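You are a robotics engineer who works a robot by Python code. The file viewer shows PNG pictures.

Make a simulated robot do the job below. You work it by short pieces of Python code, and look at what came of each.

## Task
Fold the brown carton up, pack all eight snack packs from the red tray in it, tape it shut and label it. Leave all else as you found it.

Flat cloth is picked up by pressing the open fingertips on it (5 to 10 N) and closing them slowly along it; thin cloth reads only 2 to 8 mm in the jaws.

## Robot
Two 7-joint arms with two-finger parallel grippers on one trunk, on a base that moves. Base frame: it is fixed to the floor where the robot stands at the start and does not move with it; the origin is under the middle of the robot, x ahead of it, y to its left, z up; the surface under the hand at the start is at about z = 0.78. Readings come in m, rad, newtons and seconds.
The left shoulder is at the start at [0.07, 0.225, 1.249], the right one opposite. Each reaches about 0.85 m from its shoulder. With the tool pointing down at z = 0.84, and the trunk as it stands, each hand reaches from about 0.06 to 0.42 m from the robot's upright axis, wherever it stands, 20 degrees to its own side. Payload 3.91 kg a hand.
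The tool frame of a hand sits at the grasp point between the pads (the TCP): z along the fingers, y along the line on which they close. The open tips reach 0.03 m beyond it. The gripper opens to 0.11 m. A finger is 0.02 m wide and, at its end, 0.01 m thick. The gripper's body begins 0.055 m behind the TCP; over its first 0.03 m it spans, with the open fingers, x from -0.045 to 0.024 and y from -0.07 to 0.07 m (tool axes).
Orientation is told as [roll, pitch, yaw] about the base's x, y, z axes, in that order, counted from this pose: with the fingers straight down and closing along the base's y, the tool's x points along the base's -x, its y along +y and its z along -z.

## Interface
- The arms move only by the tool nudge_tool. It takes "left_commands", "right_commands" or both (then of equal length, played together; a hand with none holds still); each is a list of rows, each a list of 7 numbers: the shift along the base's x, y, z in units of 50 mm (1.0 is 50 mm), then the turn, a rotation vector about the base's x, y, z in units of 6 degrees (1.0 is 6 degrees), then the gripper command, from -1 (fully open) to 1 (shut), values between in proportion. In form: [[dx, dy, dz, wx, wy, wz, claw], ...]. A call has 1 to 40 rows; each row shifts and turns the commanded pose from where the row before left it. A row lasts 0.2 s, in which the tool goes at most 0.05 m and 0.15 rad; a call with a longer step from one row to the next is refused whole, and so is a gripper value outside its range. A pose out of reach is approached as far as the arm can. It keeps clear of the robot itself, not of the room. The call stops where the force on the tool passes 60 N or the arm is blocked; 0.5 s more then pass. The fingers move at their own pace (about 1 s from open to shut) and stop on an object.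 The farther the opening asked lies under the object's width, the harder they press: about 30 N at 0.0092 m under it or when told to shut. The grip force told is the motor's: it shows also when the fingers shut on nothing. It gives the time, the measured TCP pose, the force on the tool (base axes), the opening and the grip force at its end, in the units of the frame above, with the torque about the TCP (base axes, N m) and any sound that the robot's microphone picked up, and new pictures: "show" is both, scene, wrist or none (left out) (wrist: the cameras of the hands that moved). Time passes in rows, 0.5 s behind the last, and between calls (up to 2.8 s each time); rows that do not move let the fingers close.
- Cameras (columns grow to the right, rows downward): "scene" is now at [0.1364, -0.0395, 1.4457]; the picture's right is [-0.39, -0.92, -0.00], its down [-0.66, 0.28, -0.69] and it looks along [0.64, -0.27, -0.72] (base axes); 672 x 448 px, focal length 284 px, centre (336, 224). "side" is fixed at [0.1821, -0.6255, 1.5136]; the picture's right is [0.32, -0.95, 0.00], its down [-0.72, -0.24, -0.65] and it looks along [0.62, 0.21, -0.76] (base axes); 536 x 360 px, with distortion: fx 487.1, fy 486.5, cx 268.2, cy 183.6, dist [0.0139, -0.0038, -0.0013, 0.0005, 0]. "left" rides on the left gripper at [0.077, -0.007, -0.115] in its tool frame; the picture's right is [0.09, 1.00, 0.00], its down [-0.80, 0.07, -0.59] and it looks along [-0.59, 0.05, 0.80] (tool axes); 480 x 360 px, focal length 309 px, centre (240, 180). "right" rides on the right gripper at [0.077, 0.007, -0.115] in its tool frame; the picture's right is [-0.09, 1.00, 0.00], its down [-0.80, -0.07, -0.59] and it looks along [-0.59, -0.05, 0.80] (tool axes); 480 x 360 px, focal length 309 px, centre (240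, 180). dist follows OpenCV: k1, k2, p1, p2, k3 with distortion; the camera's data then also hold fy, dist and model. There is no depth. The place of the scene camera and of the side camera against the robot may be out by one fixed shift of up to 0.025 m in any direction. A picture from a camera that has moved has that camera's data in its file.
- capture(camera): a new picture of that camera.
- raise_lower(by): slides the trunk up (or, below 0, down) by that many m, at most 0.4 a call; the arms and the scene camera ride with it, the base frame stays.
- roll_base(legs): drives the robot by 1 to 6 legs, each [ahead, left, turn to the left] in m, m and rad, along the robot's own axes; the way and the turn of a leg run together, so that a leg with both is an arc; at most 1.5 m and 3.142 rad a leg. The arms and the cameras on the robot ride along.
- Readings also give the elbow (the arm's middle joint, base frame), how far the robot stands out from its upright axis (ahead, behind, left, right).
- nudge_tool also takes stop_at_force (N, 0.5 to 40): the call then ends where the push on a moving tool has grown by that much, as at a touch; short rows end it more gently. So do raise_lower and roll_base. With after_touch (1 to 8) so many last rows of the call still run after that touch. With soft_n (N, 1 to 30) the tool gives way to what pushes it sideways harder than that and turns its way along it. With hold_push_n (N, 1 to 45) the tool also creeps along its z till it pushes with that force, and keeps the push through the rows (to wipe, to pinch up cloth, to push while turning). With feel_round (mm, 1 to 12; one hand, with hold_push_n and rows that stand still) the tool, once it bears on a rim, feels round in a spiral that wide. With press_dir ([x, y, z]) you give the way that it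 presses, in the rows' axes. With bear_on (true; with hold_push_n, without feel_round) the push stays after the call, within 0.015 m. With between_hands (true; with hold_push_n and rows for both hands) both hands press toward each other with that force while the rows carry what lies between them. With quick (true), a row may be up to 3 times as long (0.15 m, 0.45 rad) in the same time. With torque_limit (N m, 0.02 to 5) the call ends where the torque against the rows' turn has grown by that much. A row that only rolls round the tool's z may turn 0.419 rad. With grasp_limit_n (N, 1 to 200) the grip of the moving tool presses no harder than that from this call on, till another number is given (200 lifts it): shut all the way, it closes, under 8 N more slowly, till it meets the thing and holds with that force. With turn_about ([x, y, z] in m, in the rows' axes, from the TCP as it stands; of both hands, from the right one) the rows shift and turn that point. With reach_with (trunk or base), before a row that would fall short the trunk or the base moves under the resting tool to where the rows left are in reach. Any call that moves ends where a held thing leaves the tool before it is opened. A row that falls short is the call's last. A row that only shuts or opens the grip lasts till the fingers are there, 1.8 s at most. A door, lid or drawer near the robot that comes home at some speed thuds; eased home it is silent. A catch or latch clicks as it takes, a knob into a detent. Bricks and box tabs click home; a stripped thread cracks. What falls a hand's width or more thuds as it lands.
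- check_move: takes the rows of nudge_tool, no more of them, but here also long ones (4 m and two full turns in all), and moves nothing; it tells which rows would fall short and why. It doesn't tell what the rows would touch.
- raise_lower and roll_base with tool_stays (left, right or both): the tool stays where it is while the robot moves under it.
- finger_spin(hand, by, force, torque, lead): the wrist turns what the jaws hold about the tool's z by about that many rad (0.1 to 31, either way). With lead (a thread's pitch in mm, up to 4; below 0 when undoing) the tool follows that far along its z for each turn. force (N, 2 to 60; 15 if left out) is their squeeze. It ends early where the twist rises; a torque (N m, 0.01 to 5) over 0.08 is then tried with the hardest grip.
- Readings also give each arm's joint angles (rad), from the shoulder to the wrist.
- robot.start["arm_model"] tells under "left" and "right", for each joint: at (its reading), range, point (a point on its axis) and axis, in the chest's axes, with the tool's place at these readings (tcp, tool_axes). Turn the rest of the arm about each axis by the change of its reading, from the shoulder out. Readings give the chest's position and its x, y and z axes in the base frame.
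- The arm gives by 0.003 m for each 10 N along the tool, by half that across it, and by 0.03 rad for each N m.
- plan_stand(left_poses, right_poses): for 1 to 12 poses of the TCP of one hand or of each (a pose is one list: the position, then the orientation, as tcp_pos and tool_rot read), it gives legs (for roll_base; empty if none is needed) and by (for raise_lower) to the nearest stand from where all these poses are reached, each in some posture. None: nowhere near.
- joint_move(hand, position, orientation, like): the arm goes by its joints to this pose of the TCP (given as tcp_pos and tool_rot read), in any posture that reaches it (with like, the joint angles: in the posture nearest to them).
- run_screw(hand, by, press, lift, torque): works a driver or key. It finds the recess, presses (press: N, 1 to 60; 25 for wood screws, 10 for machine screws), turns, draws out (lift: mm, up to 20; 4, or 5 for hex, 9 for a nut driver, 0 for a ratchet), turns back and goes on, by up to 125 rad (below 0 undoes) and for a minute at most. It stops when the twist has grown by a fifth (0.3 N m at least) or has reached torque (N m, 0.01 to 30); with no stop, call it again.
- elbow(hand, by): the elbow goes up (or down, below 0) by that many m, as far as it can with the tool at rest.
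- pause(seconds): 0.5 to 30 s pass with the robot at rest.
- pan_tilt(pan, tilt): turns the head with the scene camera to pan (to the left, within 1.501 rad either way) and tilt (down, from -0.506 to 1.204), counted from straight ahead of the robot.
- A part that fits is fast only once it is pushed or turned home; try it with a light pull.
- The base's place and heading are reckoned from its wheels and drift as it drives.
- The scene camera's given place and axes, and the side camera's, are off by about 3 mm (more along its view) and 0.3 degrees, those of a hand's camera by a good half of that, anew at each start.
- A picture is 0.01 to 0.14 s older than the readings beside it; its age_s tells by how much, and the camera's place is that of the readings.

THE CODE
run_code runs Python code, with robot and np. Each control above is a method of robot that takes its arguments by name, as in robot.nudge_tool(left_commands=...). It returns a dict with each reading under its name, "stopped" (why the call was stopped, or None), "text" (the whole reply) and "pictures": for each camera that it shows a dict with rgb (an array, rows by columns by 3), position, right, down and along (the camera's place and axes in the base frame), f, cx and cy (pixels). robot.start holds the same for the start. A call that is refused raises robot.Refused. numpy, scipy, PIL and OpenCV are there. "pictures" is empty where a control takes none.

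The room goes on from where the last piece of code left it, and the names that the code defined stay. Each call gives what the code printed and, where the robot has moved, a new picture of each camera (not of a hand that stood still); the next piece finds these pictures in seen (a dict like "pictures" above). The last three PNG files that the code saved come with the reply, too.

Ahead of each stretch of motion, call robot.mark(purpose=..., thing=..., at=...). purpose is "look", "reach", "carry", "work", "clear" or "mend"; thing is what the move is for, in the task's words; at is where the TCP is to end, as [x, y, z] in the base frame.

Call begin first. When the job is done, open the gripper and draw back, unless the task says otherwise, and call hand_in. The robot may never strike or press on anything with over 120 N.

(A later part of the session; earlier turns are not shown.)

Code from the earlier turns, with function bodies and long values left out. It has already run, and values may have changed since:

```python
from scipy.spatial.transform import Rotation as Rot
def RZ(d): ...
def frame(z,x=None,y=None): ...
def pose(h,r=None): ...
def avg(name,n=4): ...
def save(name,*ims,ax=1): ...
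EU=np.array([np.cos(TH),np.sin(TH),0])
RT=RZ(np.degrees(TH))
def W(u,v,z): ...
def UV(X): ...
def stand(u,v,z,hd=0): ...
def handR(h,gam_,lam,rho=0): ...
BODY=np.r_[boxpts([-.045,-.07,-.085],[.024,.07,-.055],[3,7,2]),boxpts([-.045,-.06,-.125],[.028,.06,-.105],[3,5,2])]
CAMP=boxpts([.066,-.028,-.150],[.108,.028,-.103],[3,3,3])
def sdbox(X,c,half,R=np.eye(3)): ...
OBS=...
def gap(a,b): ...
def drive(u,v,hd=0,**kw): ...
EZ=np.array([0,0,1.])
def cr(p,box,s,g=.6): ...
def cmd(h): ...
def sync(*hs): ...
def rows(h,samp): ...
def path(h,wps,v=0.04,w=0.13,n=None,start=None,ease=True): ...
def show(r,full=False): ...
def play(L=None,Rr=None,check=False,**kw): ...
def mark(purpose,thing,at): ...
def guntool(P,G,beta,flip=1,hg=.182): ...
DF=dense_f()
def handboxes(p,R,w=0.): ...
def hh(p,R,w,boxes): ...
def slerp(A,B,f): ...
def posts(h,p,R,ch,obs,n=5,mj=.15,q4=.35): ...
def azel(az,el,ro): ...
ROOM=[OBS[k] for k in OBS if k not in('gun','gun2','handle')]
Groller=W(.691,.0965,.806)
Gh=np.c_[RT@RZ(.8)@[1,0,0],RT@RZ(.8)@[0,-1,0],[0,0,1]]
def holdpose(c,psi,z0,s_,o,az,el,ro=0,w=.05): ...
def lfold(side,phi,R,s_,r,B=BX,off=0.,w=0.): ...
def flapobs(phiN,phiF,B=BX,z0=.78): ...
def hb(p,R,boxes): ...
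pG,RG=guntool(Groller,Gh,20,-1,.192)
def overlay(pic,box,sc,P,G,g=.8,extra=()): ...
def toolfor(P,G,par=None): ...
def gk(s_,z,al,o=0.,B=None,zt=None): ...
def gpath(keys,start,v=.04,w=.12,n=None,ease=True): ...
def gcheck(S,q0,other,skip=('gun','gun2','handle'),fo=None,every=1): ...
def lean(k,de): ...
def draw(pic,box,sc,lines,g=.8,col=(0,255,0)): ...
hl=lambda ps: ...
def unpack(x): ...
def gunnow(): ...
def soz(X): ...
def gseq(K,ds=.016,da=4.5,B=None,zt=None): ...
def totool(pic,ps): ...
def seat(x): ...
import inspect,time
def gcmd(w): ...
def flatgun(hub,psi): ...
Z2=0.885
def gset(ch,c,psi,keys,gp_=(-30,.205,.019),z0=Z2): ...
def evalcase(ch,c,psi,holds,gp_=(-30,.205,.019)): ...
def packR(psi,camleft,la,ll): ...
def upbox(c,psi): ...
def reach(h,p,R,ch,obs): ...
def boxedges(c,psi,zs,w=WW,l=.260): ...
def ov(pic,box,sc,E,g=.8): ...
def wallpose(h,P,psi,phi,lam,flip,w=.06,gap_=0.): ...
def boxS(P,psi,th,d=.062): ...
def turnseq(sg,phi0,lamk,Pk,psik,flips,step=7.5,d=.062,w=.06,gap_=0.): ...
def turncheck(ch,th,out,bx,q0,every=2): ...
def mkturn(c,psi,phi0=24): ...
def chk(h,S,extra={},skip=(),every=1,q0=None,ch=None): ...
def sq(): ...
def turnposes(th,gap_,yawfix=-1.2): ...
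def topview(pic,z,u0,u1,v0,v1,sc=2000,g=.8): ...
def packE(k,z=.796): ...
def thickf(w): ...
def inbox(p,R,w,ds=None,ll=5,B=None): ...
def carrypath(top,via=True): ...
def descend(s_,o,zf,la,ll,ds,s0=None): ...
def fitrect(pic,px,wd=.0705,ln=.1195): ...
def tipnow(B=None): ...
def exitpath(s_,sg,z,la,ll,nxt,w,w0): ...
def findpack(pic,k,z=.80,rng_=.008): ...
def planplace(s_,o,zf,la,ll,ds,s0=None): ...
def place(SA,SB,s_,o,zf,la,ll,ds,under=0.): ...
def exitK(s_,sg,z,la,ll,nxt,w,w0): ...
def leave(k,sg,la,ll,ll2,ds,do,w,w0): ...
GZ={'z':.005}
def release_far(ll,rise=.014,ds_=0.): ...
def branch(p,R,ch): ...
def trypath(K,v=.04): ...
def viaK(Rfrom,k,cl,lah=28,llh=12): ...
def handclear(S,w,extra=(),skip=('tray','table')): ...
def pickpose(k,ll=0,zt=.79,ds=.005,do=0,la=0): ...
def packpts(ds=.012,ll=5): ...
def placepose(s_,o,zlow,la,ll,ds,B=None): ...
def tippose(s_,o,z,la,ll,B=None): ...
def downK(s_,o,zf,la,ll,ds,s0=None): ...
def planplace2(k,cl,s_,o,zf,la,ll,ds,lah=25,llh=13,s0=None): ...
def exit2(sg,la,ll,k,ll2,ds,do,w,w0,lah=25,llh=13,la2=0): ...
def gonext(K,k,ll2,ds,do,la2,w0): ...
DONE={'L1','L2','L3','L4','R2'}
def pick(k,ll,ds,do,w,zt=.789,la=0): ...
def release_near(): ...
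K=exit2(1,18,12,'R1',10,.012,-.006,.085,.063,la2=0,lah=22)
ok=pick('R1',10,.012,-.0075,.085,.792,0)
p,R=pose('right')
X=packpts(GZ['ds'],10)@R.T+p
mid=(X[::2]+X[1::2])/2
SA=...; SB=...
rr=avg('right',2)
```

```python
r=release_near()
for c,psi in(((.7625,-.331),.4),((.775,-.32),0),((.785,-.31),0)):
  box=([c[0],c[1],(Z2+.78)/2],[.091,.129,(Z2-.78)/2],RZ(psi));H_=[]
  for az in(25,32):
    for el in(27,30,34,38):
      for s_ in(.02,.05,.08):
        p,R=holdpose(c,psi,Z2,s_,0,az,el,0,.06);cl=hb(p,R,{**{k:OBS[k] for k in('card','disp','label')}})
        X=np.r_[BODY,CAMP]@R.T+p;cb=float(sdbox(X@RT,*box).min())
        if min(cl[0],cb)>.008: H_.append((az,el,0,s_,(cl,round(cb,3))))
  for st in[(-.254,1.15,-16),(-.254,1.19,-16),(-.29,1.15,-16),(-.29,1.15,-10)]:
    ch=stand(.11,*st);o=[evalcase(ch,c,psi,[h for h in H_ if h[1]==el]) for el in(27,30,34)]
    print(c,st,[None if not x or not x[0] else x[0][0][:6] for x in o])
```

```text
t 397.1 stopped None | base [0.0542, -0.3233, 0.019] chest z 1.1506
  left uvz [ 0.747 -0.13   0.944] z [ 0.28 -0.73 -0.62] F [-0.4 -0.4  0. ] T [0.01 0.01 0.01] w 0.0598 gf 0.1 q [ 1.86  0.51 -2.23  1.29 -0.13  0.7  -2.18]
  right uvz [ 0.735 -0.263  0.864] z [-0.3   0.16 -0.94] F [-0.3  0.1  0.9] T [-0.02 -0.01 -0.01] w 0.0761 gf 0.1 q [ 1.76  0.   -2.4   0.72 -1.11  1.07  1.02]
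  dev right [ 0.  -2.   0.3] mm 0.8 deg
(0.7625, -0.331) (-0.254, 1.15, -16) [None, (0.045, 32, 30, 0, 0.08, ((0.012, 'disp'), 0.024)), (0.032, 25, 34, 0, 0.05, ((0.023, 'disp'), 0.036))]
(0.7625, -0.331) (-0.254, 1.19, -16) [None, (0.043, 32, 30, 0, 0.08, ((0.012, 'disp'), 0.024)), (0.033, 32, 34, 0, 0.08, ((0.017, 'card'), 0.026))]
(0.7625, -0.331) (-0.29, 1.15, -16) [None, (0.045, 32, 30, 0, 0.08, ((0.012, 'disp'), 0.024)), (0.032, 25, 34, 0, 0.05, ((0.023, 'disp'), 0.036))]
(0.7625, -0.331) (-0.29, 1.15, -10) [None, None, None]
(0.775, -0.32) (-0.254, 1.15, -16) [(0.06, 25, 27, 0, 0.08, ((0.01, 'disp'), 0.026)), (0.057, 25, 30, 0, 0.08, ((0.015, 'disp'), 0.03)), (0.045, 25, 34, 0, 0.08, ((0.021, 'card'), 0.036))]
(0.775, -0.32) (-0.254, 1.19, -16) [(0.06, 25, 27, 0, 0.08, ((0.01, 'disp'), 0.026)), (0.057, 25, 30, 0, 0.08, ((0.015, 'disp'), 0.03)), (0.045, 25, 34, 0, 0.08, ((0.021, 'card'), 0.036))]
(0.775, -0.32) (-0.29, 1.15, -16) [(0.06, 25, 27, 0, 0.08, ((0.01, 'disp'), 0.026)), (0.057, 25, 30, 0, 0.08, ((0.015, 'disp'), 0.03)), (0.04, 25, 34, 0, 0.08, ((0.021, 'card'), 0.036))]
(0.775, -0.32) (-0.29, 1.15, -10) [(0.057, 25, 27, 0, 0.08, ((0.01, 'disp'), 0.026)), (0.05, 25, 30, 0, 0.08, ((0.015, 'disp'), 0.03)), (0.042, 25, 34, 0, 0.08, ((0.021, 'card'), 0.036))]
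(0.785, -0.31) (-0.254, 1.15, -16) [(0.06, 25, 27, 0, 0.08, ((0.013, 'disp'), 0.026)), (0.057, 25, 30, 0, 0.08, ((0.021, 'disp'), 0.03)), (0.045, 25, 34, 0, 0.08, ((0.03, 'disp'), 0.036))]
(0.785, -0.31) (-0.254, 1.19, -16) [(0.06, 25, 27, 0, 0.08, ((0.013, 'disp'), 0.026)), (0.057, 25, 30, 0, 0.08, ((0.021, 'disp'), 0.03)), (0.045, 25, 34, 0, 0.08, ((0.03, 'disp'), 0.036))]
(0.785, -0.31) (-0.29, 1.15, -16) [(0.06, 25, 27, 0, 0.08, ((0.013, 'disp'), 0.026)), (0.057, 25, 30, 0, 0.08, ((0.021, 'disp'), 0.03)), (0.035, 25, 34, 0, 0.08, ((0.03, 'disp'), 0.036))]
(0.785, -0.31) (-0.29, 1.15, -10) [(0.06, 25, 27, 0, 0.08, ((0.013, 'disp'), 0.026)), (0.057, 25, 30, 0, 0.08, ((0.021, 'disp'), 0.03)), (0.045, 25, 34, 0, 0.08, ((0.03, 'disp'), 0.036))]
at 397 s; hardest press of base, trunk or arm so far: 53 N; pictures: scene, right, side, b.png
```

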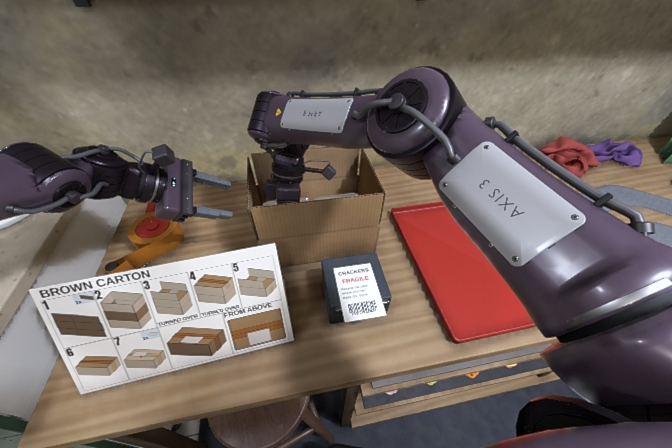

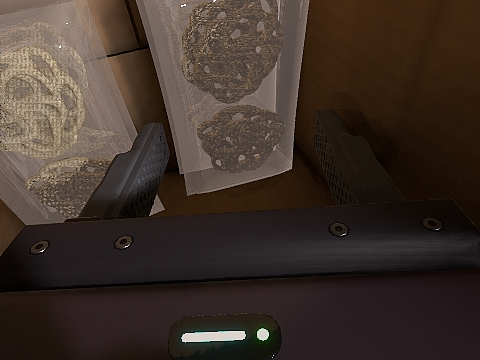

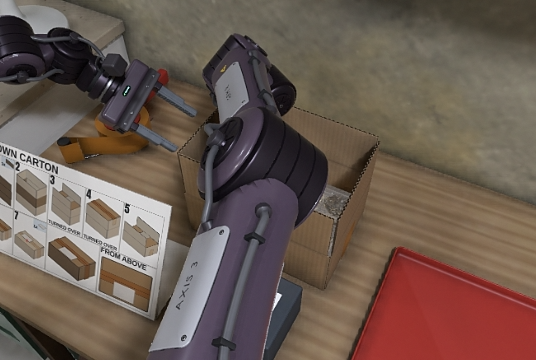

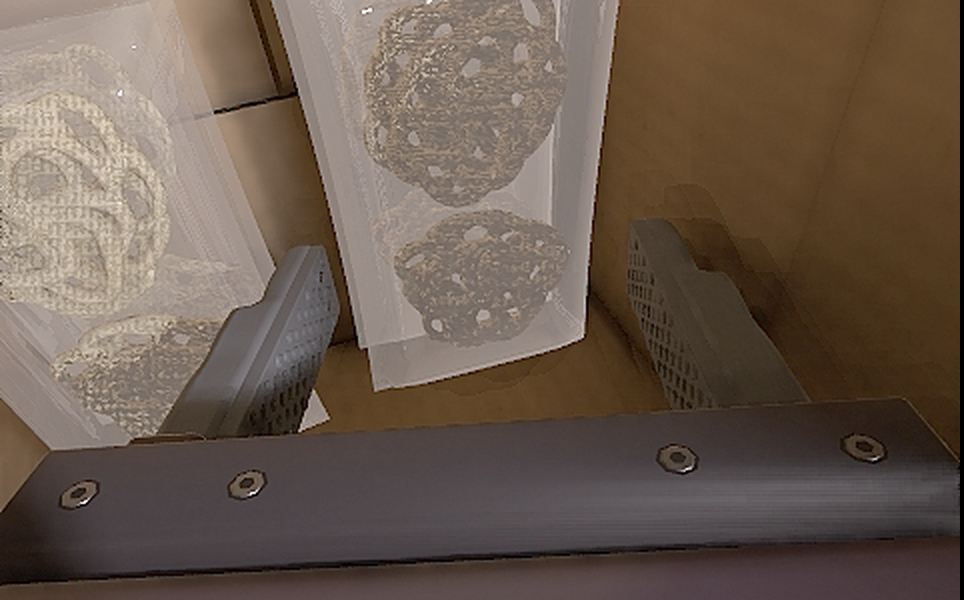

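```python
B2={'c':(.7625,-.331),'psi':.4,'zh':.883};ZS=.880
def bf(B): M=RT@RZ(B['psi']);return W(*B['c'],0),M[:,0],M[:,1]
def sfR(phi,o=-.028,el=78,w=.11,gap_=0.,B=None,r=None):
    """open right hand: its right fingertip on the right short flap"""
    B=B or B2;C0,e1,e2=bf(B);R=azel(B['psi'],el,0);a=np.radians(phi);r=r or .068+.005*min(phi/90,1)
    t=np.sin(a)*e2+np.cos(a)*EZ;n=-np.cos(a)*e2+np.sin(a)*EZ
    X=C0-.1275*e2+ZS*EZ+r*t+(.0015+gap_)*n+o*e1+.002*np.sin(a)*EZ
    return X+w/2*e2-.03*R[:,2],R
def sfL(phi,o=.006,lam=40,gam_=8,r=.055,gap_=0.,B=None):
    B=B or B2;C0,e1,e2=bf(B);R=RZ(B['psi'])@handR('left',gam_,lam,0);a=np.radians(phi)
    t=-np.sin(a)*e2+np.cos(a)*EZ;n=np.cos(a)*e2+np.sin(a)*EZ;F=DF@R.T;c=.026*R[:,2]
    return C0+.1275*e2+ZS*EZ+t*(r-c@t)+n*(.0015+gap_-(F@n).min())+e1*(o-c@e1),R
def longobs(B,phN=0,phF=0):
    o=flapobs(phN,phF,B);o.pop('box');return o
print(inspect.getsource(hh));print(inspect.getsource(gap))
for st in[(-.308,1.15,11.6),(-.254,1.15,-16),(-.27,1.15,-13),(-.254,1.19,-16)]:
    ch=stand(.11,*st);print(st)
    for nm,h,P_ in(('Rpre','right',sfR(0,gap_=.025)),('R90','right',sfR(90)),('Lpre','left',sfL(0,gap_=.035)),('L100','left',sfL(100)),('Lfar0','left',lfold(1,0,handR('left',13,32,0),.06,.055,B2,off=.015)),('Lfar90','left',lfold(1,90,handR('left',13,32,0),.06,.055,B2))):
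        x=posts(h,*P_,ch,ROOM,n=2,mj=.1,q4=.3);print('   ',nm,UV(P_[0]),None if x is None else (x[0][-1].round(2),x[0][0,3].round(2)))
for pl_,pr_ in((0,0),(30,15),(60,38),(85,60),(98,78),(98,90)):
    L_,R_=sfL(pl_),sfR(pr_);print(pl_,pr_,UV(L_[0]),UV(R_[0]),'hands',hb(*L_,handboxes(*R_,.11)),hb(*R_,handboxes(*L_,0.)),'L vs long',hb(*L_,longobs(B2)),'R vs long',hb(*R_,longobs(B2)))
```

```text
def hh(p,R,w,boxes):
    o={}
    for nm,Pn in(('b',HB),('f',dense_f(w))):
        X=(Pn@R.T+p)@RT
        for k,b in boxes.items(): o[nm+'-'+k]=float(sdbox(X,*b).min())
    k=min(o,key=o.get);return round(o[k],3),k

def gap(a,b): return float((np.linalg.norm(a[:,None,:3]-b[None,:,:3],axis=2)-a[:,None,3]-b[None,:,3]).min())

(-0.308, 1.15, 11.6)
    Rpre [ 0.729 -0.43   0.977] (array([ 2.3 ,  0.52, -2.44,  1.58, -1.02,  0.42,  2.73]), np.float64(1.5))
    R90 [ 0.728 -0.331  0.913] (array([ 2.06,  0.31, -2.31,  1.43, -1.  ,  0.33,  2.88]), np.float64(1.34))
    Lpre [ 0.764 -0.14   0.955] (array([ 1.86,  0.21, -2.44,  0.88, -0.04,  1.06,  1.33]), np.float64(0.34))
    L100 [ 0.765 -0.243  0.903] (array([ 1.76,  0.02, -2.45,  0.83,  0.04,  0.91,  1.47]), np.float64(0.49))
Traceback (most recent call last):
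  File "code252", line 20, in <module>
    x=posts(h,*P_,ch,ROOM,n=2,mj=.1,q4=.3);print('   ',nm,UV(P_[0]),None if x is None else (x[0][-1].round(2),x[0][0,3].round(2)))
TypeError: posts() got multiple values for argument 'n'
at 397 s; hardest press of base, trunk or arm so far: 53 N; pictures: none, as the robot has not moved
```

```python
RF=handR('left',13,32,0)
for st in[(-.254,1.15,-16),(-.27,1.15,-13),(-.254,1.19,-16)]:
    ch=stand(.11,*st);print(st)
    for nm,h,P_ in(('Rpre','right',sfR(0,gap_=.025)),('R90','right',sfR(90)),('Lpre','left',sfL(0,gap_=.035)),('L100','left',sfL(100)),('Lfar0','left',(lfold(1,0,RF,.06,.055,B2,off=.015),RF)),('Lfar90','left',(lfold(1,90,RF,.06,.055,B2),RF))):
        x=posts(h,*P_,ch,ROOM,n=2,mj=.1,q4=.3);print('   ',nm,UV(P_[0]),None if x is None else (x[0][-1].round(2),x[0][0,3].round(2)))
for pl_,pr_ in((0,0),(30,15),(60,38),(85,60),(98,78),(98,90)):
    L_,R_=sfL(pl_),sfR(pr_);print(pl_,pr_,UV(L_[0]),UV(R_[0]),'hands',hh(*L_,0.,handboxes(*R_,.11)),'L vs long',hh(*L_,0.,longobs(B2)),'R vs long',hh(*R_,.11,longobs(B2)))
for ph in(0,30,60,75,90):
    p=lfold(1,ph,RF,.085,.05,B2);R_=sfR(90);print(ph,UV(p),hh(p,RF,0.,handboxes(*R_,.11)),'flap vs R',hh(*R_,.11,longobs(B2,0,ph)))
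```

```text
(-0.254, 1.15, -16)
    Rpre [ 0.729 -0.43   0.977] (array([ 1.89, -0.08, -1.98,  0.79, -1.3 ,  0.42,  2.2 ]), np.float64(0.75))
    R90 [ 0.728 -0.331  0.913] None
    Lpre [ 0.764 -0.14   0.955] (array([ 2.13,  1.  , -2.39,  1.48, -0.57,  0.7 ,  1.  ]), np.float64(1.31))
    L100 [ 0.765 -0.243  0.903] (array([ 1.99,  0.75, -2.43,  1.46, -0.27,  0.56,  1.27]), np.float64(1.24))
    Lfar0 [ 0.882 -0.256  0.959] (array([ 1.9 ,  0.4 , -2.45,  0.84, -0.35,  0.84,  1.27]), np.float64(0.78))
    Lfar90 [ 0.792 -0.257  0.917] (array([ 2.03,  0.62, -2.44,  1.39, -0.37,  0.5 ,  1.27]), np.float64(1.16))
(-0.27, 1.15, -13)
    Rpre [ 0.729 -0.43   0.977] (array([ 2.11, -0.07, -2.38,  1.07, -0.89,  0.69,  2.6 ]), np.float64(0.87))
    R90 [ 0.728 -0.331  0.913] None
    Lpre [ 0.764 -0.14   0.955] (array([ 2.1 ,  0.93, -2.38,  1.43, -0.53,  0.74,  1.  ]), np.float64(1.23))
    L100 [ 0.765 -0.243  0.903] (array([ 1.97,  0.69, -2.43,  1.41, -0.24,  0.6 ,  1.27]), np.float64(1.17))
    Lfar0 [ 0.882 -0.256  0.959] (array([ 1.86,  0.34, -2.45,  0.77, -0.32,  0.89,  1.27]), np.float64(0.71))
    Lfar90 [ 0.792 -0.257  0.917] (array([ 2.01,  0.56, -2.45,  1.35, -0.34,  0.54,  1.27]), np.float64(1.09))
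(-0.254, 1.19, -16)
    Rpre [ 0.729 -0.43   0.977] (array([ 1.89, -0.07, -2.13,  0.89, -1.13,  0.47,  2.33]), np.float64(0.76))
    R90 [ 0.728 -0.331  0.913] None
    Lpre [ 0.764 -0.14   0.955] (array([2.  , 0.11, 2.46, 1.26, 1.35, 0.2 , 2.18]), np.float64(1.26))
    L100 [ 0.765 -0.243  0.903] (array([ 1.9 ,  0.72, -2.46,  1.42, -0.18,  0.53,  1.27]), np.float64(1.17))
    Lfar0 [ 0.882 -0.256  0.959] (array([ 1.82,  0.4 , -2.45,  0.82, -0.3 ,  0.8 ,  1.27]), np.float64(0.78))
    Lfar90 [ 0.792 -0.257  0.917] (array([ 1.95,  0.6 , -2.47,  1.36, -0.3 ,  0.46,  1.27]), np.float64(1.11))
0 0 [ 0.765 -0.175  0.955] [ 0.729 -0.405  0.977] hands (0.138, 'f-f1') L vs long (0.055, 'b-nearF') R vs long (0.044, 'f-nearF')
30 15 [ 0.765 -0.206  0.952] [ 0.729 -0.387  0.977] hands (0.09, 'f-f1') L vs long (0.035, 'b-nearF') R vs long (0.044, 'f-nearF')
60 38 [ 0.765 -0.23   0.935] [ 0.728 -0.362  0.967] hands (0.046, 'f-f1') L vs long (0.016, 'b-nearF') R vs long (0.042, 'f-nearF')
85 60 [ 0.765 -0.241  0.916] [ 0.728 -0.343  0.948] hands (0.024, 'f-f1') L vs long (0.013, 'b-nearF') R vs long (0.032, 'b-nearF')
98 78 [ 0.765 -0.243  0.905] [ 0.728 -0.333  0.928] hands (0.013, 'f-f1') L vs long (0.011, 'b-nearF') R vs long (0.02, 'b-nearF')
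98 90 [ 0.765 -0.243  0.905] [ 0.728 -0.331  0.913] hands (0.013, 'f-f1') L vs long (0.011, 'b-nearF') R vs long (0.017, 'b-nearF')
0 [ 0.868 -0.231  0.954] (0.035, 'b-body') flap vs R (0.017, 'b-nearF')
30 [ 0.834 -0.232  0.955] (0.02, 'b-body2') flap vs R (0.017, 'b-nearF')
60 [ 0.811 -0.232  0.943] (0.02, 'b-body') flap vs R (0.017, 'b-nearF')
75 [ 0.802 -0.232  0.931] (0.02, 'b-body') flap vs R (0.017, 'b-nearF')
90 [ 0.796 -0.232  0.917] (0.02, 'b-body') flap vs R (0.017, 'b-nearF')
at 397 s; hardest press of base, trunk or arm so far: 53 N; pictures: none, as the robot has not moved
```

```python
def q4of(h,P_,ch):
    x=posts(h,*P_,ch,ROOM,n=3,mj=.1,q4=.3);return None if x is None else round(float(x[0][:,3].max()),2)
RG30=guntool(Groller,Gh if False else Groller*0+0,20,-1)[1] if False else None
def gunpickR(beta): return frame(np.sin(np.radians(beta))*EU-np.cos(np.radians(beta))*EZ,x=EU)
print((RG.T@RT).round(2),(gunpickR(20).T@RT).round(2))
for hd in(-12,-9,-6,-3,0):
  for v_ in(-.254,-.29):
    ch=stand(.11,v_,1.15,hd);o=[q4of('right',sfR(90,el=e_),ch) for e_ in(78,74)]
    for ga in(13,22,30):
        R_=handR('left',ga,32,0);o.append(q4of('left',(lfold(1,0,R_,.085,.055,B2,off=.012),R_),ch))
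    o+=[q4of('left',(W(.875,.066,.82),gunpickR(b_)),ch) for b_ in(20,30)]
    t=evalcase(ch,(.775,-.32),0,[(25,30,0,.08,0),(32,30,0,.08,0),(25,30,0,.05,0)]);t2=evalcase(ch,(.7625,-.331),0,[(32,30,0,.08,0),(25,34,0,.05,0)])
    print(hd,v_,o,None if not t or not t[0] else t[0][0][:5],None if not t2 or not t2[0] else t2[0][0][:5])
```

```text
[[ 0.94  0.01  0.34]
 [ 0.01 -1.    0.  ]
 [ 0.34  0.   -0.94]] [[ 0.94 -0.    0.34]
 [-0.   -1.    0.  ]
 [ 0.34 -0.   -0.94]]
-12 -0.254 [None, 0.88, 0.77, 0.95, 1.07, 0.73, 0.99] None None
-12 -0.29 [None, None, 0.8, 0.98, 0.96, 0.66, 0.91] (0.057, 25, 30, 0, 0.08) (0.042, 32, 30, 0, 0.08)
-9 -0.254 [0.94, 1.14, 0.65, 0.86, 0.99, 0.64, 0.91] None None
-9 -0.29 [None, None, 0.69, 0.89, 1.02, 0.56, 0.85] None None
-6 -0.254 [1.15, 1.26, 0.49, 0.76, 0.9, 0.58, 0.84] None None
-6 -0.29 [0.9, 1.12, 0.55, 0.8, 0.93, 0.55, 0.75] None None
-3 -0.254 [1.25, 1.32, None, 0.63, 0.8, 0.54, 0.73] None None
-3 -0.29 [1.14, 1.24, 0.32, 0.68, 0.84, 0.48, 0.71] None None
0 -0.254 [1.31, 1.44, None, 0.46, 0.69, 0.39, 0.65] None None
0 -0.29 [1.23, 1.31, None, 0.53, 0.73, None, 0.59] None None
at 397 s; hardest press of base, trunk or arm so far: 53 N; pictures: none, as the robot has not moved
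```

```python
sync('left');s_,o_,z_=tipnow();Rpre=sfR(0,gap_=.028,el=76);Lpre=sfL(0,gap_=.04)
T=tippose(s_*.7,-.008,.975,-3,10)
KR=[(*tippose(s_*.97,-.031,z_+.03,-15.5,10),.076),(*tippose(s_*.9,-.02,z_+.075,-11,10),.076),(*T,.076),(T[0]+W(-.003,-.02,.03),slerp(T[1],Rpre[1],.15),.08),(Rpre[0]+W(0,.02,.06),slerp(T[1],Rpre[1],.9),.11),(Rpre[0]+W(0,0,.04),Rpre[1],.11),(Rpre[0]+W(0,0,.004),Rpre[1],.11)]
pl,Rl=cmd('left')
Rt=Lpre[1]@RZ(180);rel=np.degrees(Rot.from_matrix(Rl.T@Rt).as_rotvec());print(rel)
KL=[(pl+(Lpre[0]-pl)*f_+W(0,.012*np.sin(np.pi*f_),.012*np.sin(np.pi*f_)),slerp(Rl,Rt,f_)@RZ(180*f_),.06*(1-f_)) for f_ in(.25,.5,.75,1)]
print([(k[1][:,0]@RT).round(1) for k in KL])
n=max(len(path('left',KL,w=.14)),len(path('right',KR,w=.14)))
SL=path('left',KL,w=.14,n=n);SR=path('right',KR,w=.14,n=n)
UB=upbox(B2['c'],B2['psi'])
chk('left',SL,UB,every=3);print([hh(x[0],x[1],(1-x[2])*.055,UB) for x in SR[::2]])
play(SL,SR,check=True);
```

```text
[-11.702  -7.51  -10.267]
[array([-0.8, -0.5,  0.2]), array([-1. , -0. , -0.3]), array([-0.6,  0.5, -0.6]), array([ 0.1,  0.8, -0.6])]
l 0 [ 0.748 -0.129  0.945] [ 1.88  0.5  -2.25  1.29 -0.12  0.71 -2.23] e0.000 (0.041, 'leftw')
l 3 [ 0.75  -0.125  0.951] [ 1.94  0.45 -2.36  1.26 -0.02  0.76 -2.53] e0.000 (0.036, 'leftw')
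l 6 [ 0.752 -0.122  0.956] [ 1.98  0.39 -2.46  1.23  0.1   0.8  -2.83] e0.000 (0.035, 'leftw')
l 9 [ 0.755 -0.121  0.96 ] [ 1.85  0.26 -2.5   0.88  0.38  1.05 -2.93] e0.047 (0.034, 'leftw')
l 12 [ 0.757 -0.122  0.961] [ 1.63  0.13 -2.5   0.41  0.71  1.3  -2.98] e0.065 (0.048, 'leftw')
l 15 [ 0.759 -0.124  0.961] [ 1.55 -0.   -2.5   0.12  1.02  1.48 -2.9 ] e0.080 (0.03, 'leftw')
l 18 [ 0.762 -0.129  0.958] [ 1.62 -0.08 -2.5   0.12  1.02  1.58 -2.9 ] e0.173 (0.028, 'leftw')
l 21 [ 0.764 -0.134  0.955] [ 1.69 -0.18 -2.5   0.12  1.02  1.69 -2.9 ] e0.272 (0.046, 'leftw')
l 22 [ 0.764 -0.135  0.955] [ 1.7  -0.19 -2.5   0.12  1.02  1.71 -2.9 ] e0.288 (0.052, 'leftw')
[(0.008, 'f-near'), (0.021, 'f-near'), (0.031, 'f-near'), (0.038, 'f-near'), (0.042, 'f-near'), (0.041, 'f-near'), (0.041, 'f-near'), (0.042, 'f-near'), (0.038, 'f-rightw'), (0.036, 'f-rightw'), (0.031, 'f-rightw'), (0.027, 'f-rightw')]
left hand would fall short: row 10, 11, 12, 13, 14, 15, 16, 17, 18, 19, 20, 21, 22 (row 10: joint 3, 7 at its end (1 is at the shoulder); short by 0.001 m and 0.07 rad; another posture of the arm reaches the last pose; with reach_with the robot looks for a place from which the rows are in reach)
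at 397 s; hardest press of base, trunk or arm so far: 53 N; pictures: scene, side
```

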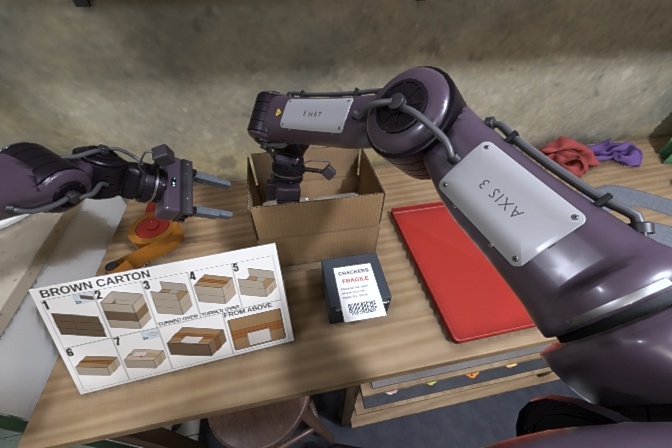

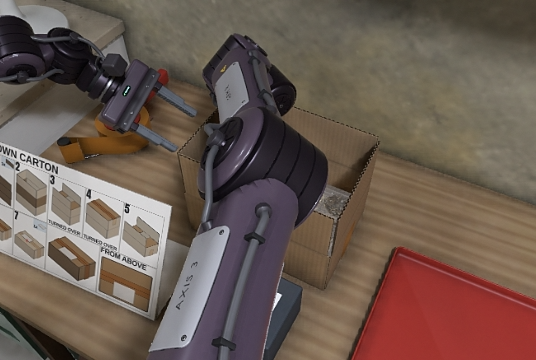

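```python
KL=[(pl+(Lpre[0]-pl)*f_+W(0,.012*np.sin(np.pi*f_),.012*np.sin(np.pi*f_)),slerp(Rl,Rt,f_)@RZ(-180*f_),.06*(1-f_)) for f_ in(.25,.5,.75,1)]
n=max(len(path('left',KL,w=.14)),len(path('right',KR,w=.14)))
SL=path('left',KL,w=.14,n=n);SR=path('right',KR,w=.14,n=n)
chk('left',SL,UB,every=4)
t=robot.check_move(left_commands=rows('left',SL),right_commands=rows('right',SR))['text'];print(t)
if 'every row' in t:
    mark('reach','brown carton short flaps',Rpre[0]);r=play(SL,SR,grasp_limit_n=200)
    a=avg('scene',3);b=avg('side',3);save('b.png',cr(b,(130,40,430,300),3.5,.8))
```

```text
l 0 [ 0.748 -0.129  0.945] [ 1.86  0.51 -2.21  1.29 -0.16  0.7  -2.12] e0.000 (0.04, 'leftw')
l 4 [ 0.75  -0.124  0.952] [ 1.83  0.51 -2.09  1.25 -0.36  0.73 -1.69] e0.000 (0.035, 'leftw')
l 8 [ 0.753 -0.122  0.958] [ 1.79  0.49 -1.97  1.18 -0.56  0.75 -1.26] e0.000 (0.035, 'leftw')
l 12 [ 0.756 -0.121  0.961] [ 1.75  0.45 -1.87  1.08 -0.75  0.76 -0.84] e0.000 (0.04, 'leftw')
l 16 [ 0.759 -0.124  0.961] [ 1.71  0.39 -1.77  0.97 -0.93  0.74 -0.42] e0.000 (0.04, 'leftw')
l 20 [ 0.762 -0.129  0.958] [ 1.67  0.3  -1.68  0.83 -1.1   0.71 -0.  ] e0.000 (0.04, 'leftw')
l 24 [ 0.764 -0.135  0.955] [ 1.65  0.2  -1.63  0.67 -1.24  0.7   0.35] e0.000 (0.038, 'leftw')
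every row is in reach
t 403.4 stopped None | base [0.0542, -0.3233, 0.019] chest z 1.1505
  left uvz [ 0.764 -0.134  0.955] z [ 0.09 -0.65 -0.76] F [0.1 0.1 0.2] T [ 0.02 -0.02  0.02] w 0.0 gf 22.1 q [ 1.66  0.15 -1.69  0.56 -1.27  0.78  0.29]
  right uvz [ 0.728 -0.435  0.98 ] z [ 0.24  0.   -0.97] F [-0.1  0.6 -0.5] T [ 0.02 -0.03 -0.02] w 0.1098 gf 0.2 q [ 2.18  0.75 -2.13  1.67 -1.27  0.2   2.64]
  dev left [-0.3  0.6 -0. ] mm 1.5 deg
  dev right [ 0.5 -2.  -0.7] mm 0.4 deg
at 403 s; hardest press of base, trunk or arm so far: 53 N; pictures: scene, right, left, side, b.png
```

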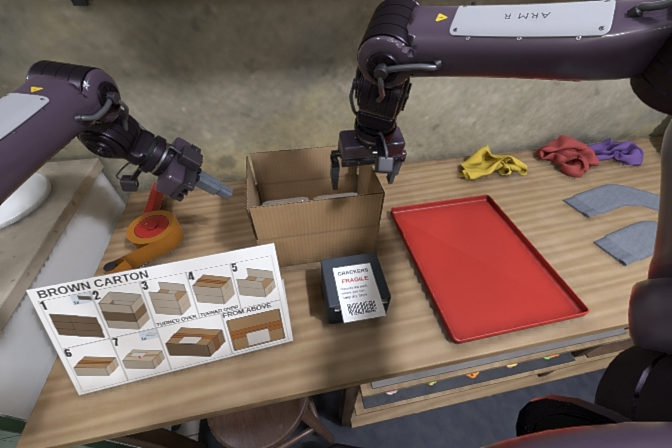

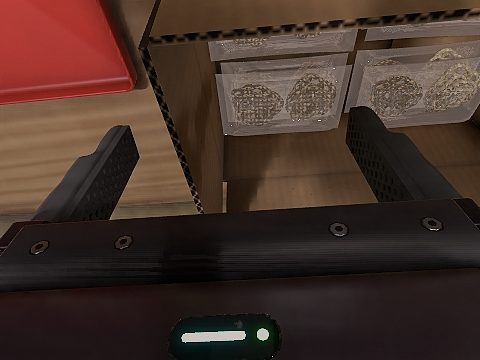

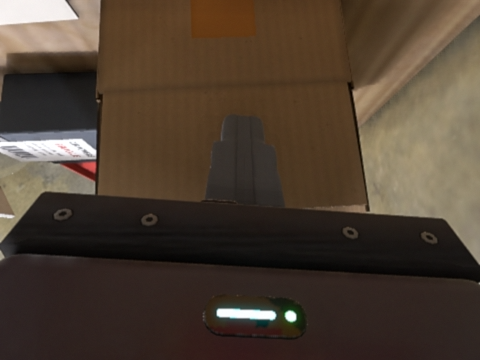

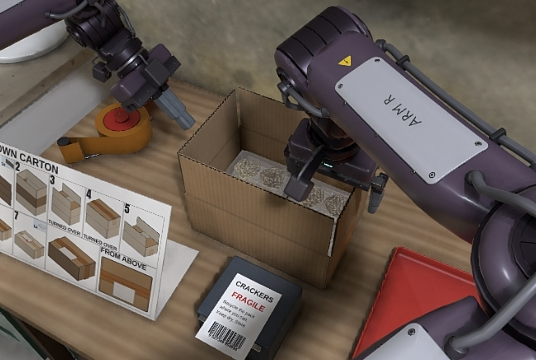

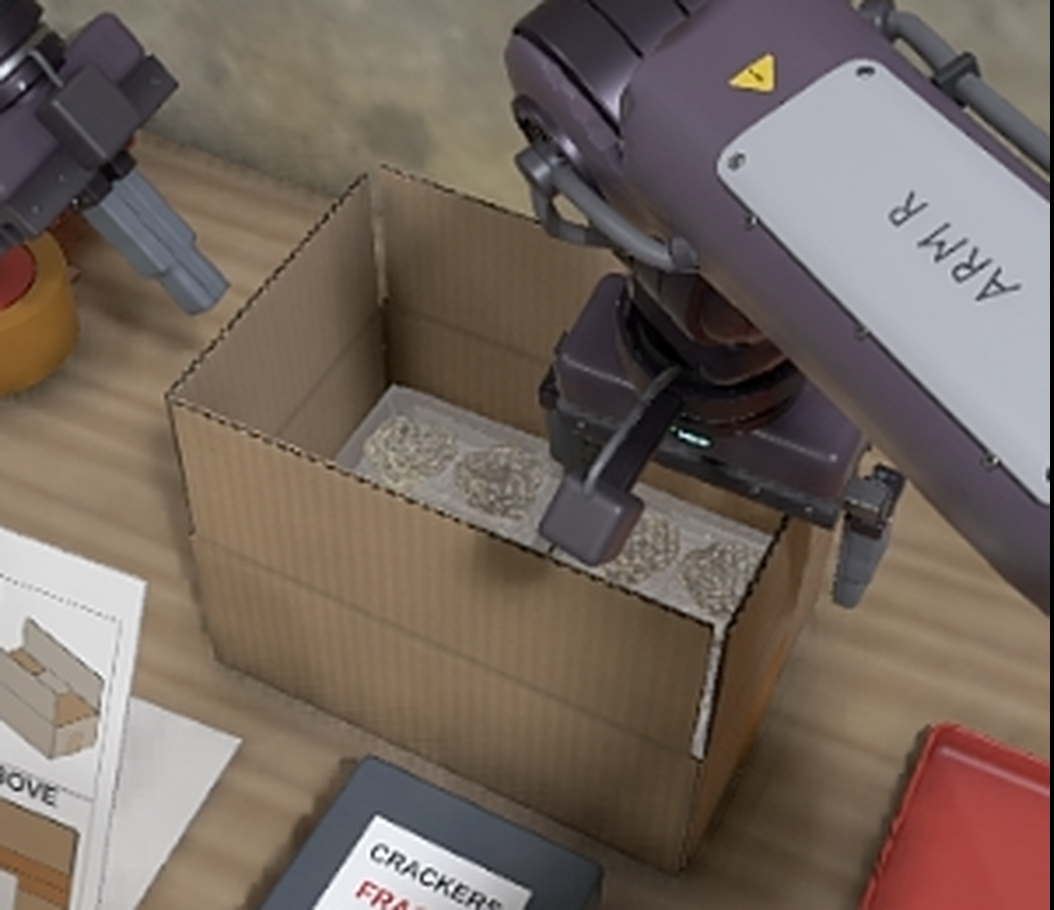

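```python
r=drive(.11,-.256,-7,tool_stays='both');sync()
r=robot.pan_tilt(pan=0.05,tilt=0.80);show(r)
a=avg('scene',4);l=avg('left',2);rr=avg('right',2)
E=boxedges(B2['c'],B2['psi'],(.78,.883,.972))
save('a.png',ov(a,(230,90,450,290),5,E));save('b.png',ov(l,(0,0,480,260),2,E),ov(rr,(0,0,480,260),2,E))
```

```text
leg [-0.     0.052] -0.32443261909900745
t 407.5 stopped None | base [0.0576, -0.2747, -0.312] chest z 1.148
  left uvz [ 0.762 -0.14   0.957] z [ 0.11 -0.64 -0.76] F [0.7 0.1 0.2] T [0.02 0.   0.04] w 0.0 gf 21.3 q [ 1.34  0.71 -1.03  1.07 -1.41  0.24  0.4 ]
  right uvz [ 0.724 -0.44   0.982] z [ 0.24 -0.   -0.97] F [-0.6 -0.4 -0.3] T [-0.03  0.   -0.02] w 0.1098 gf 0.0 q [ 2.03  0.25 -2.1   1.21 -1.17  0.38  2.43]
stand [ 0.107 -0.26   0.   ] -7.376283208081684
t 408.8 stopped None | base [0.0576, -0.2748, -0.31] chest z 1.148
  left uvz [ 0.761 -0.14   0.958] z [ 0.11 -0.65 -0.76] F [0.9 0.3 0. ] T [-0.02 -0.02  0.  ] w 0.0 gf 22.7 q [ 1.34  0.7  -1.03  1.07 -1.41  0.24  0.4 ]
  right uvz [ 0.724 -0.441  0.982] z [ 0.24 -0.01 -0.97] F [-0.7 -0.4  0.2] T [-0.02  0.01 -0.01] w 0.1098 gf 0.0 q [ 2.03  0.25 -2.1   1.2  -1.17  0.38  2.43]
at 409 s; hardest press of base, trunk or arm so far: 53 N; pictures: scene, right, left, side, a.png, b.png
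```

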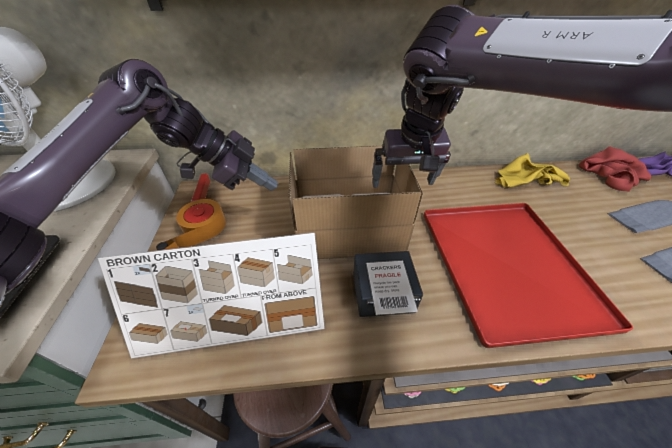

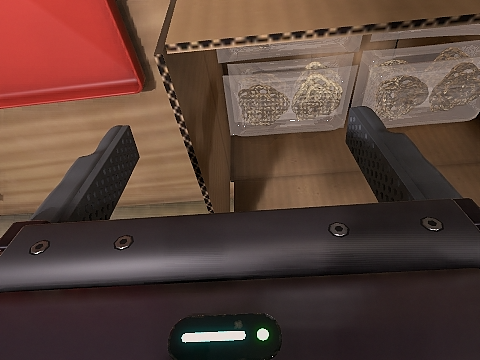

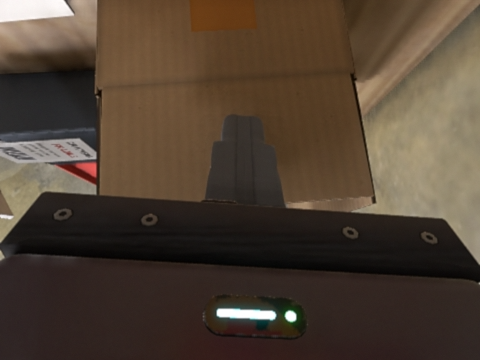

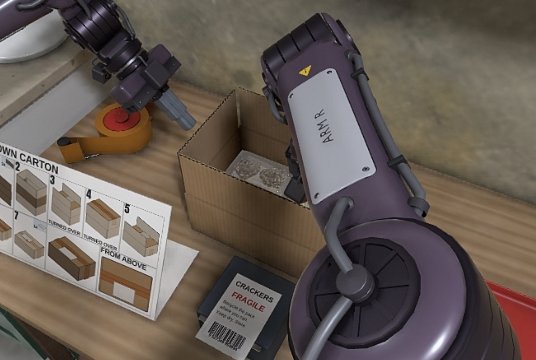

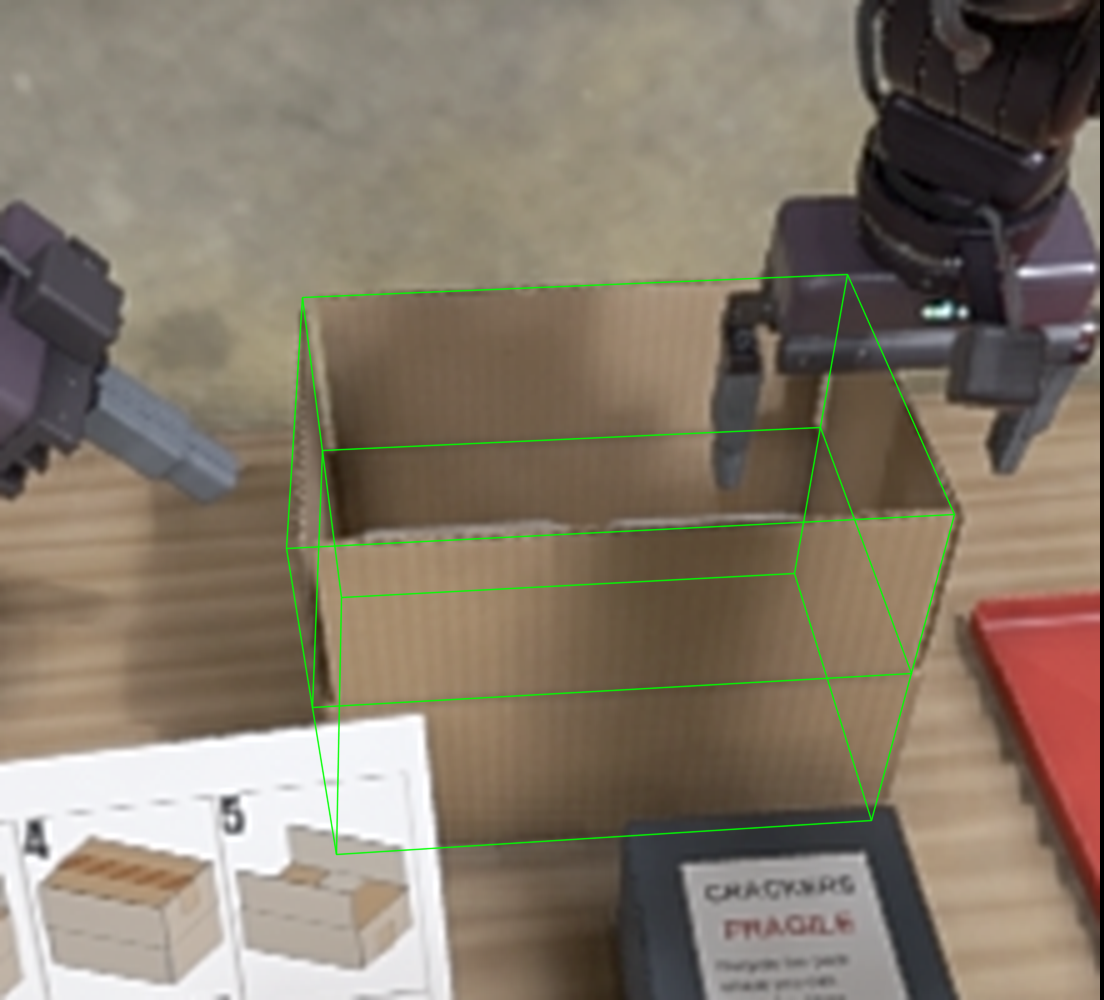

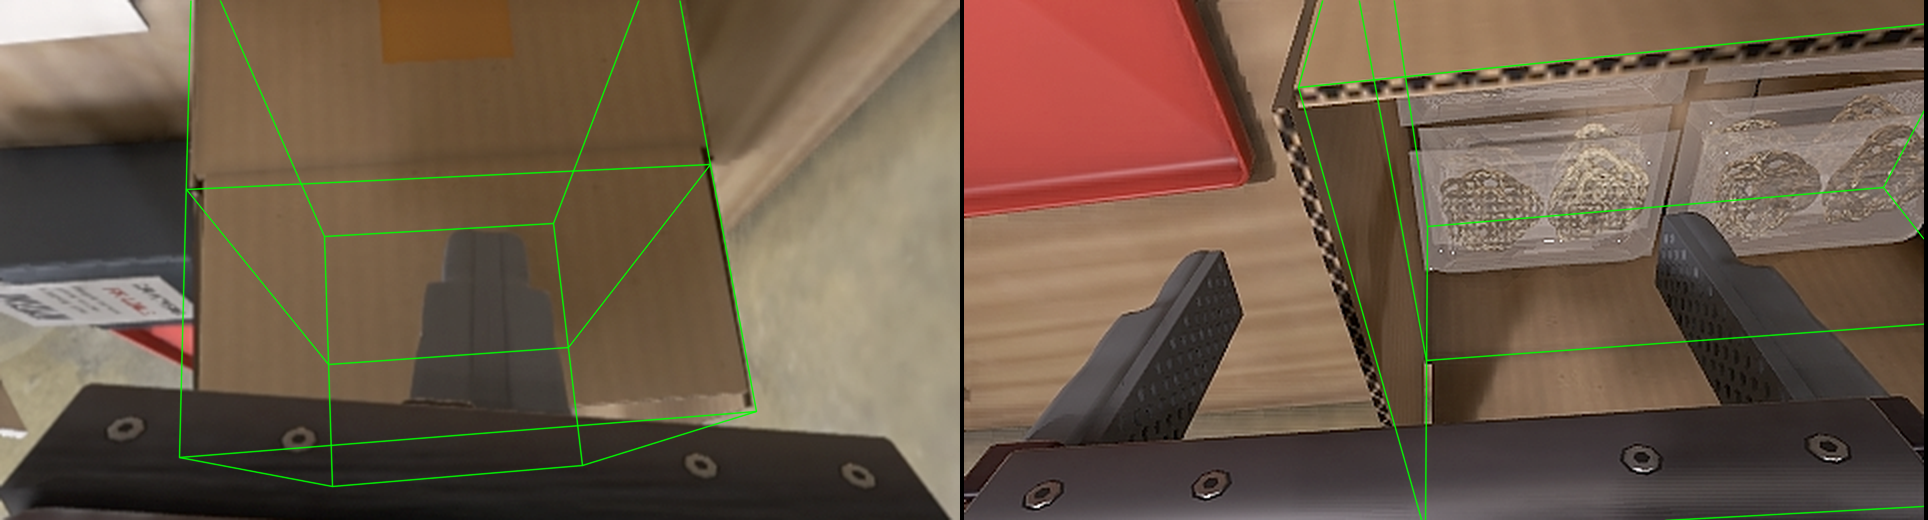

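```python
BL={'c':(.7635,-.331),'psi':.4,'zh':.883};BR={'c':(.7625,-.334),'psi':.4,'zh':.883}
PH=[(0,0),(8,4),(18,10),(30,16),(42,24),(54,33),(66,43),(77,53),(87,63),(94,72),(98,80),(99,86),(99,90)]
gO=gcmd(.11)
aL=path('left',[(*sfL(0,gap_=.004,B=BL),0.)],n=3,ease=False);aR=path('right',[(*sfR(0,gap_=.006,el=76,B=BR),.11)],n=3,ease=False)
SL=aL+[(*sfL(a_,B=BL),1.) for a_,b_ in PH];SR=aR+[(*sfR(b_,el=76,B=BR),gO) for a_,b_ in PH]
chk('left',SL,longobs(BL),every=5);chk('right',SR,longobs(BR),every=5)
t=robot.check_move(left_commands=rows('left',SL),right_commands=rows('right',SR))['text'];print(t)
print([hh(*x[:2],0.,handboxes(*y[:2],.11)) for x,y in zip(SL[8:],SR[8:])],hh(*SR[-1][:2],.11,longobs(BR)))
```

```text
l 0 [ 0.763 -0.15   0.956] [ 1.34  0.69 -1.03  1.08 -1.4   0.23  0.43] e0.000 (0.072, 'nearF')
l 5 [ 0.766 -0.194  0.955] [ 1.35  0.61 -1.04  1.08 -1.37  0.18  0.5 ] e0.000 (0.047, 'nearF')
l 10 [ 0.766 -0.238  0.923] [ 1.3   0.52 -1.07  1.05 -1.28  0.13  0.52] e0.000 (0.015, 'nearF')
l 15 [ 0.766 -0.243  0.904] [ 1.27  0.51 -1.08  1.04 -1.25  0.13  0.51] e0.000 (0.012, 'nearF')
r 0 [ 0.725 -0.432  0.981] [ 2.03  0.24 -2.09  1.21 -1.17  0.37  2.44] e0.000 (0.042, 'nearF')
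r 5 [ 0.728 -0.396  0.977] [ 2.01  0.16 -2.07  1.17 -1.18  0.38  2.48] e0.000 (0.043, 'nearF')
r 10 [ 0.727 -0.351  0.955] [ 1.96  0.05 -2.06  1.11 -1.16  0.36  2.55] e0.000 (0.035, 'nearF')
r 15 [ 0.727 -0.334  0.913] [ 1.88  0.   -2.08  1.08 -1.11  0.31  2.58] e0.000 (0.016, 'nearF')
every row is in reach
[(0.057, 'f-f1'), (0.043, 'f-f1'), (0.033, 'f-f1'), (0.025, 'f-f1'), (0.018, 'f-f1'), (0.015, 'f-f1'), (0.013, 'f-f1'), (0.014, 'f-f1')] (0.014, 'b-nearF')
at 409 s; hardest press of base, trunk or arm so far: 53 N; pictures: scene, side
```

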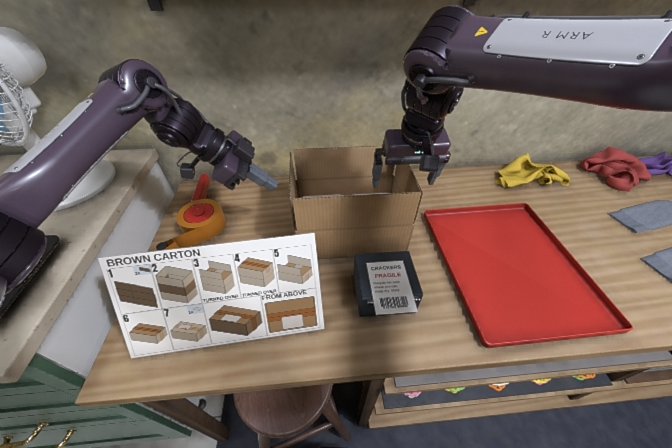

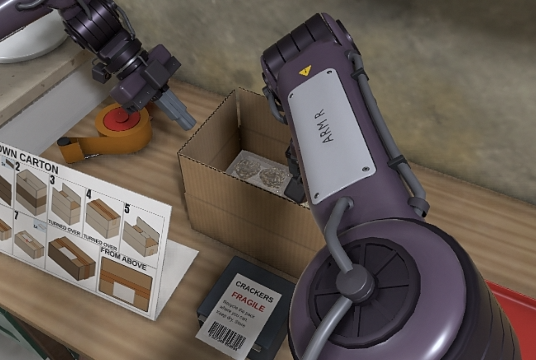

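```python
mark('work','brown carton short flaps',SR[-1][0])
r=play(SL[:11],SR[:11])
a=avg('scene',3);l=avg('left',2);rr=avg('right',2)
save('a.png',ov(a,(230,90,450,290),5,E[:2]));save('b.png',cr(l,(0,0,480,260),2,.7),cr(rr,(0,0,480,260),2,.7))
```

```text
t 411.4 stopped None | base [0.0576, -0.2747, -0.31] chest z 1.1478
  left uvz [ 0.765 -0.236  0.927] z [ 0.11 -0.64 -0.76] F [-0.2  3.   5.2] T [ 0.03 -0.01  0.01] w 0.0 gf 21.6 q [ 1.39  0.56 -1.25  1.09 -1.18  0.26  0.6 ]
  right uvz [ 0.727 -0.352  0.956] z [ 0.25 -0.   -0.97] F [ 0.6 -2.9  1.4] T [-0.14  0.01 -0.02] w 0.1098 gf 0.1 q [ 1.95  0.04 -2.06  1.08 -1.17  0.35  2.53]
  dev left [-1.4  1.5  4.5] mm 0.1 deg
  dev right [-0.3 -1.4  1.6] mm 0.4 deg
at 411 s; hardest press of base, trunk or arm so far: 53 N; pictures: scene, right, left, side, a.png, b.png
```

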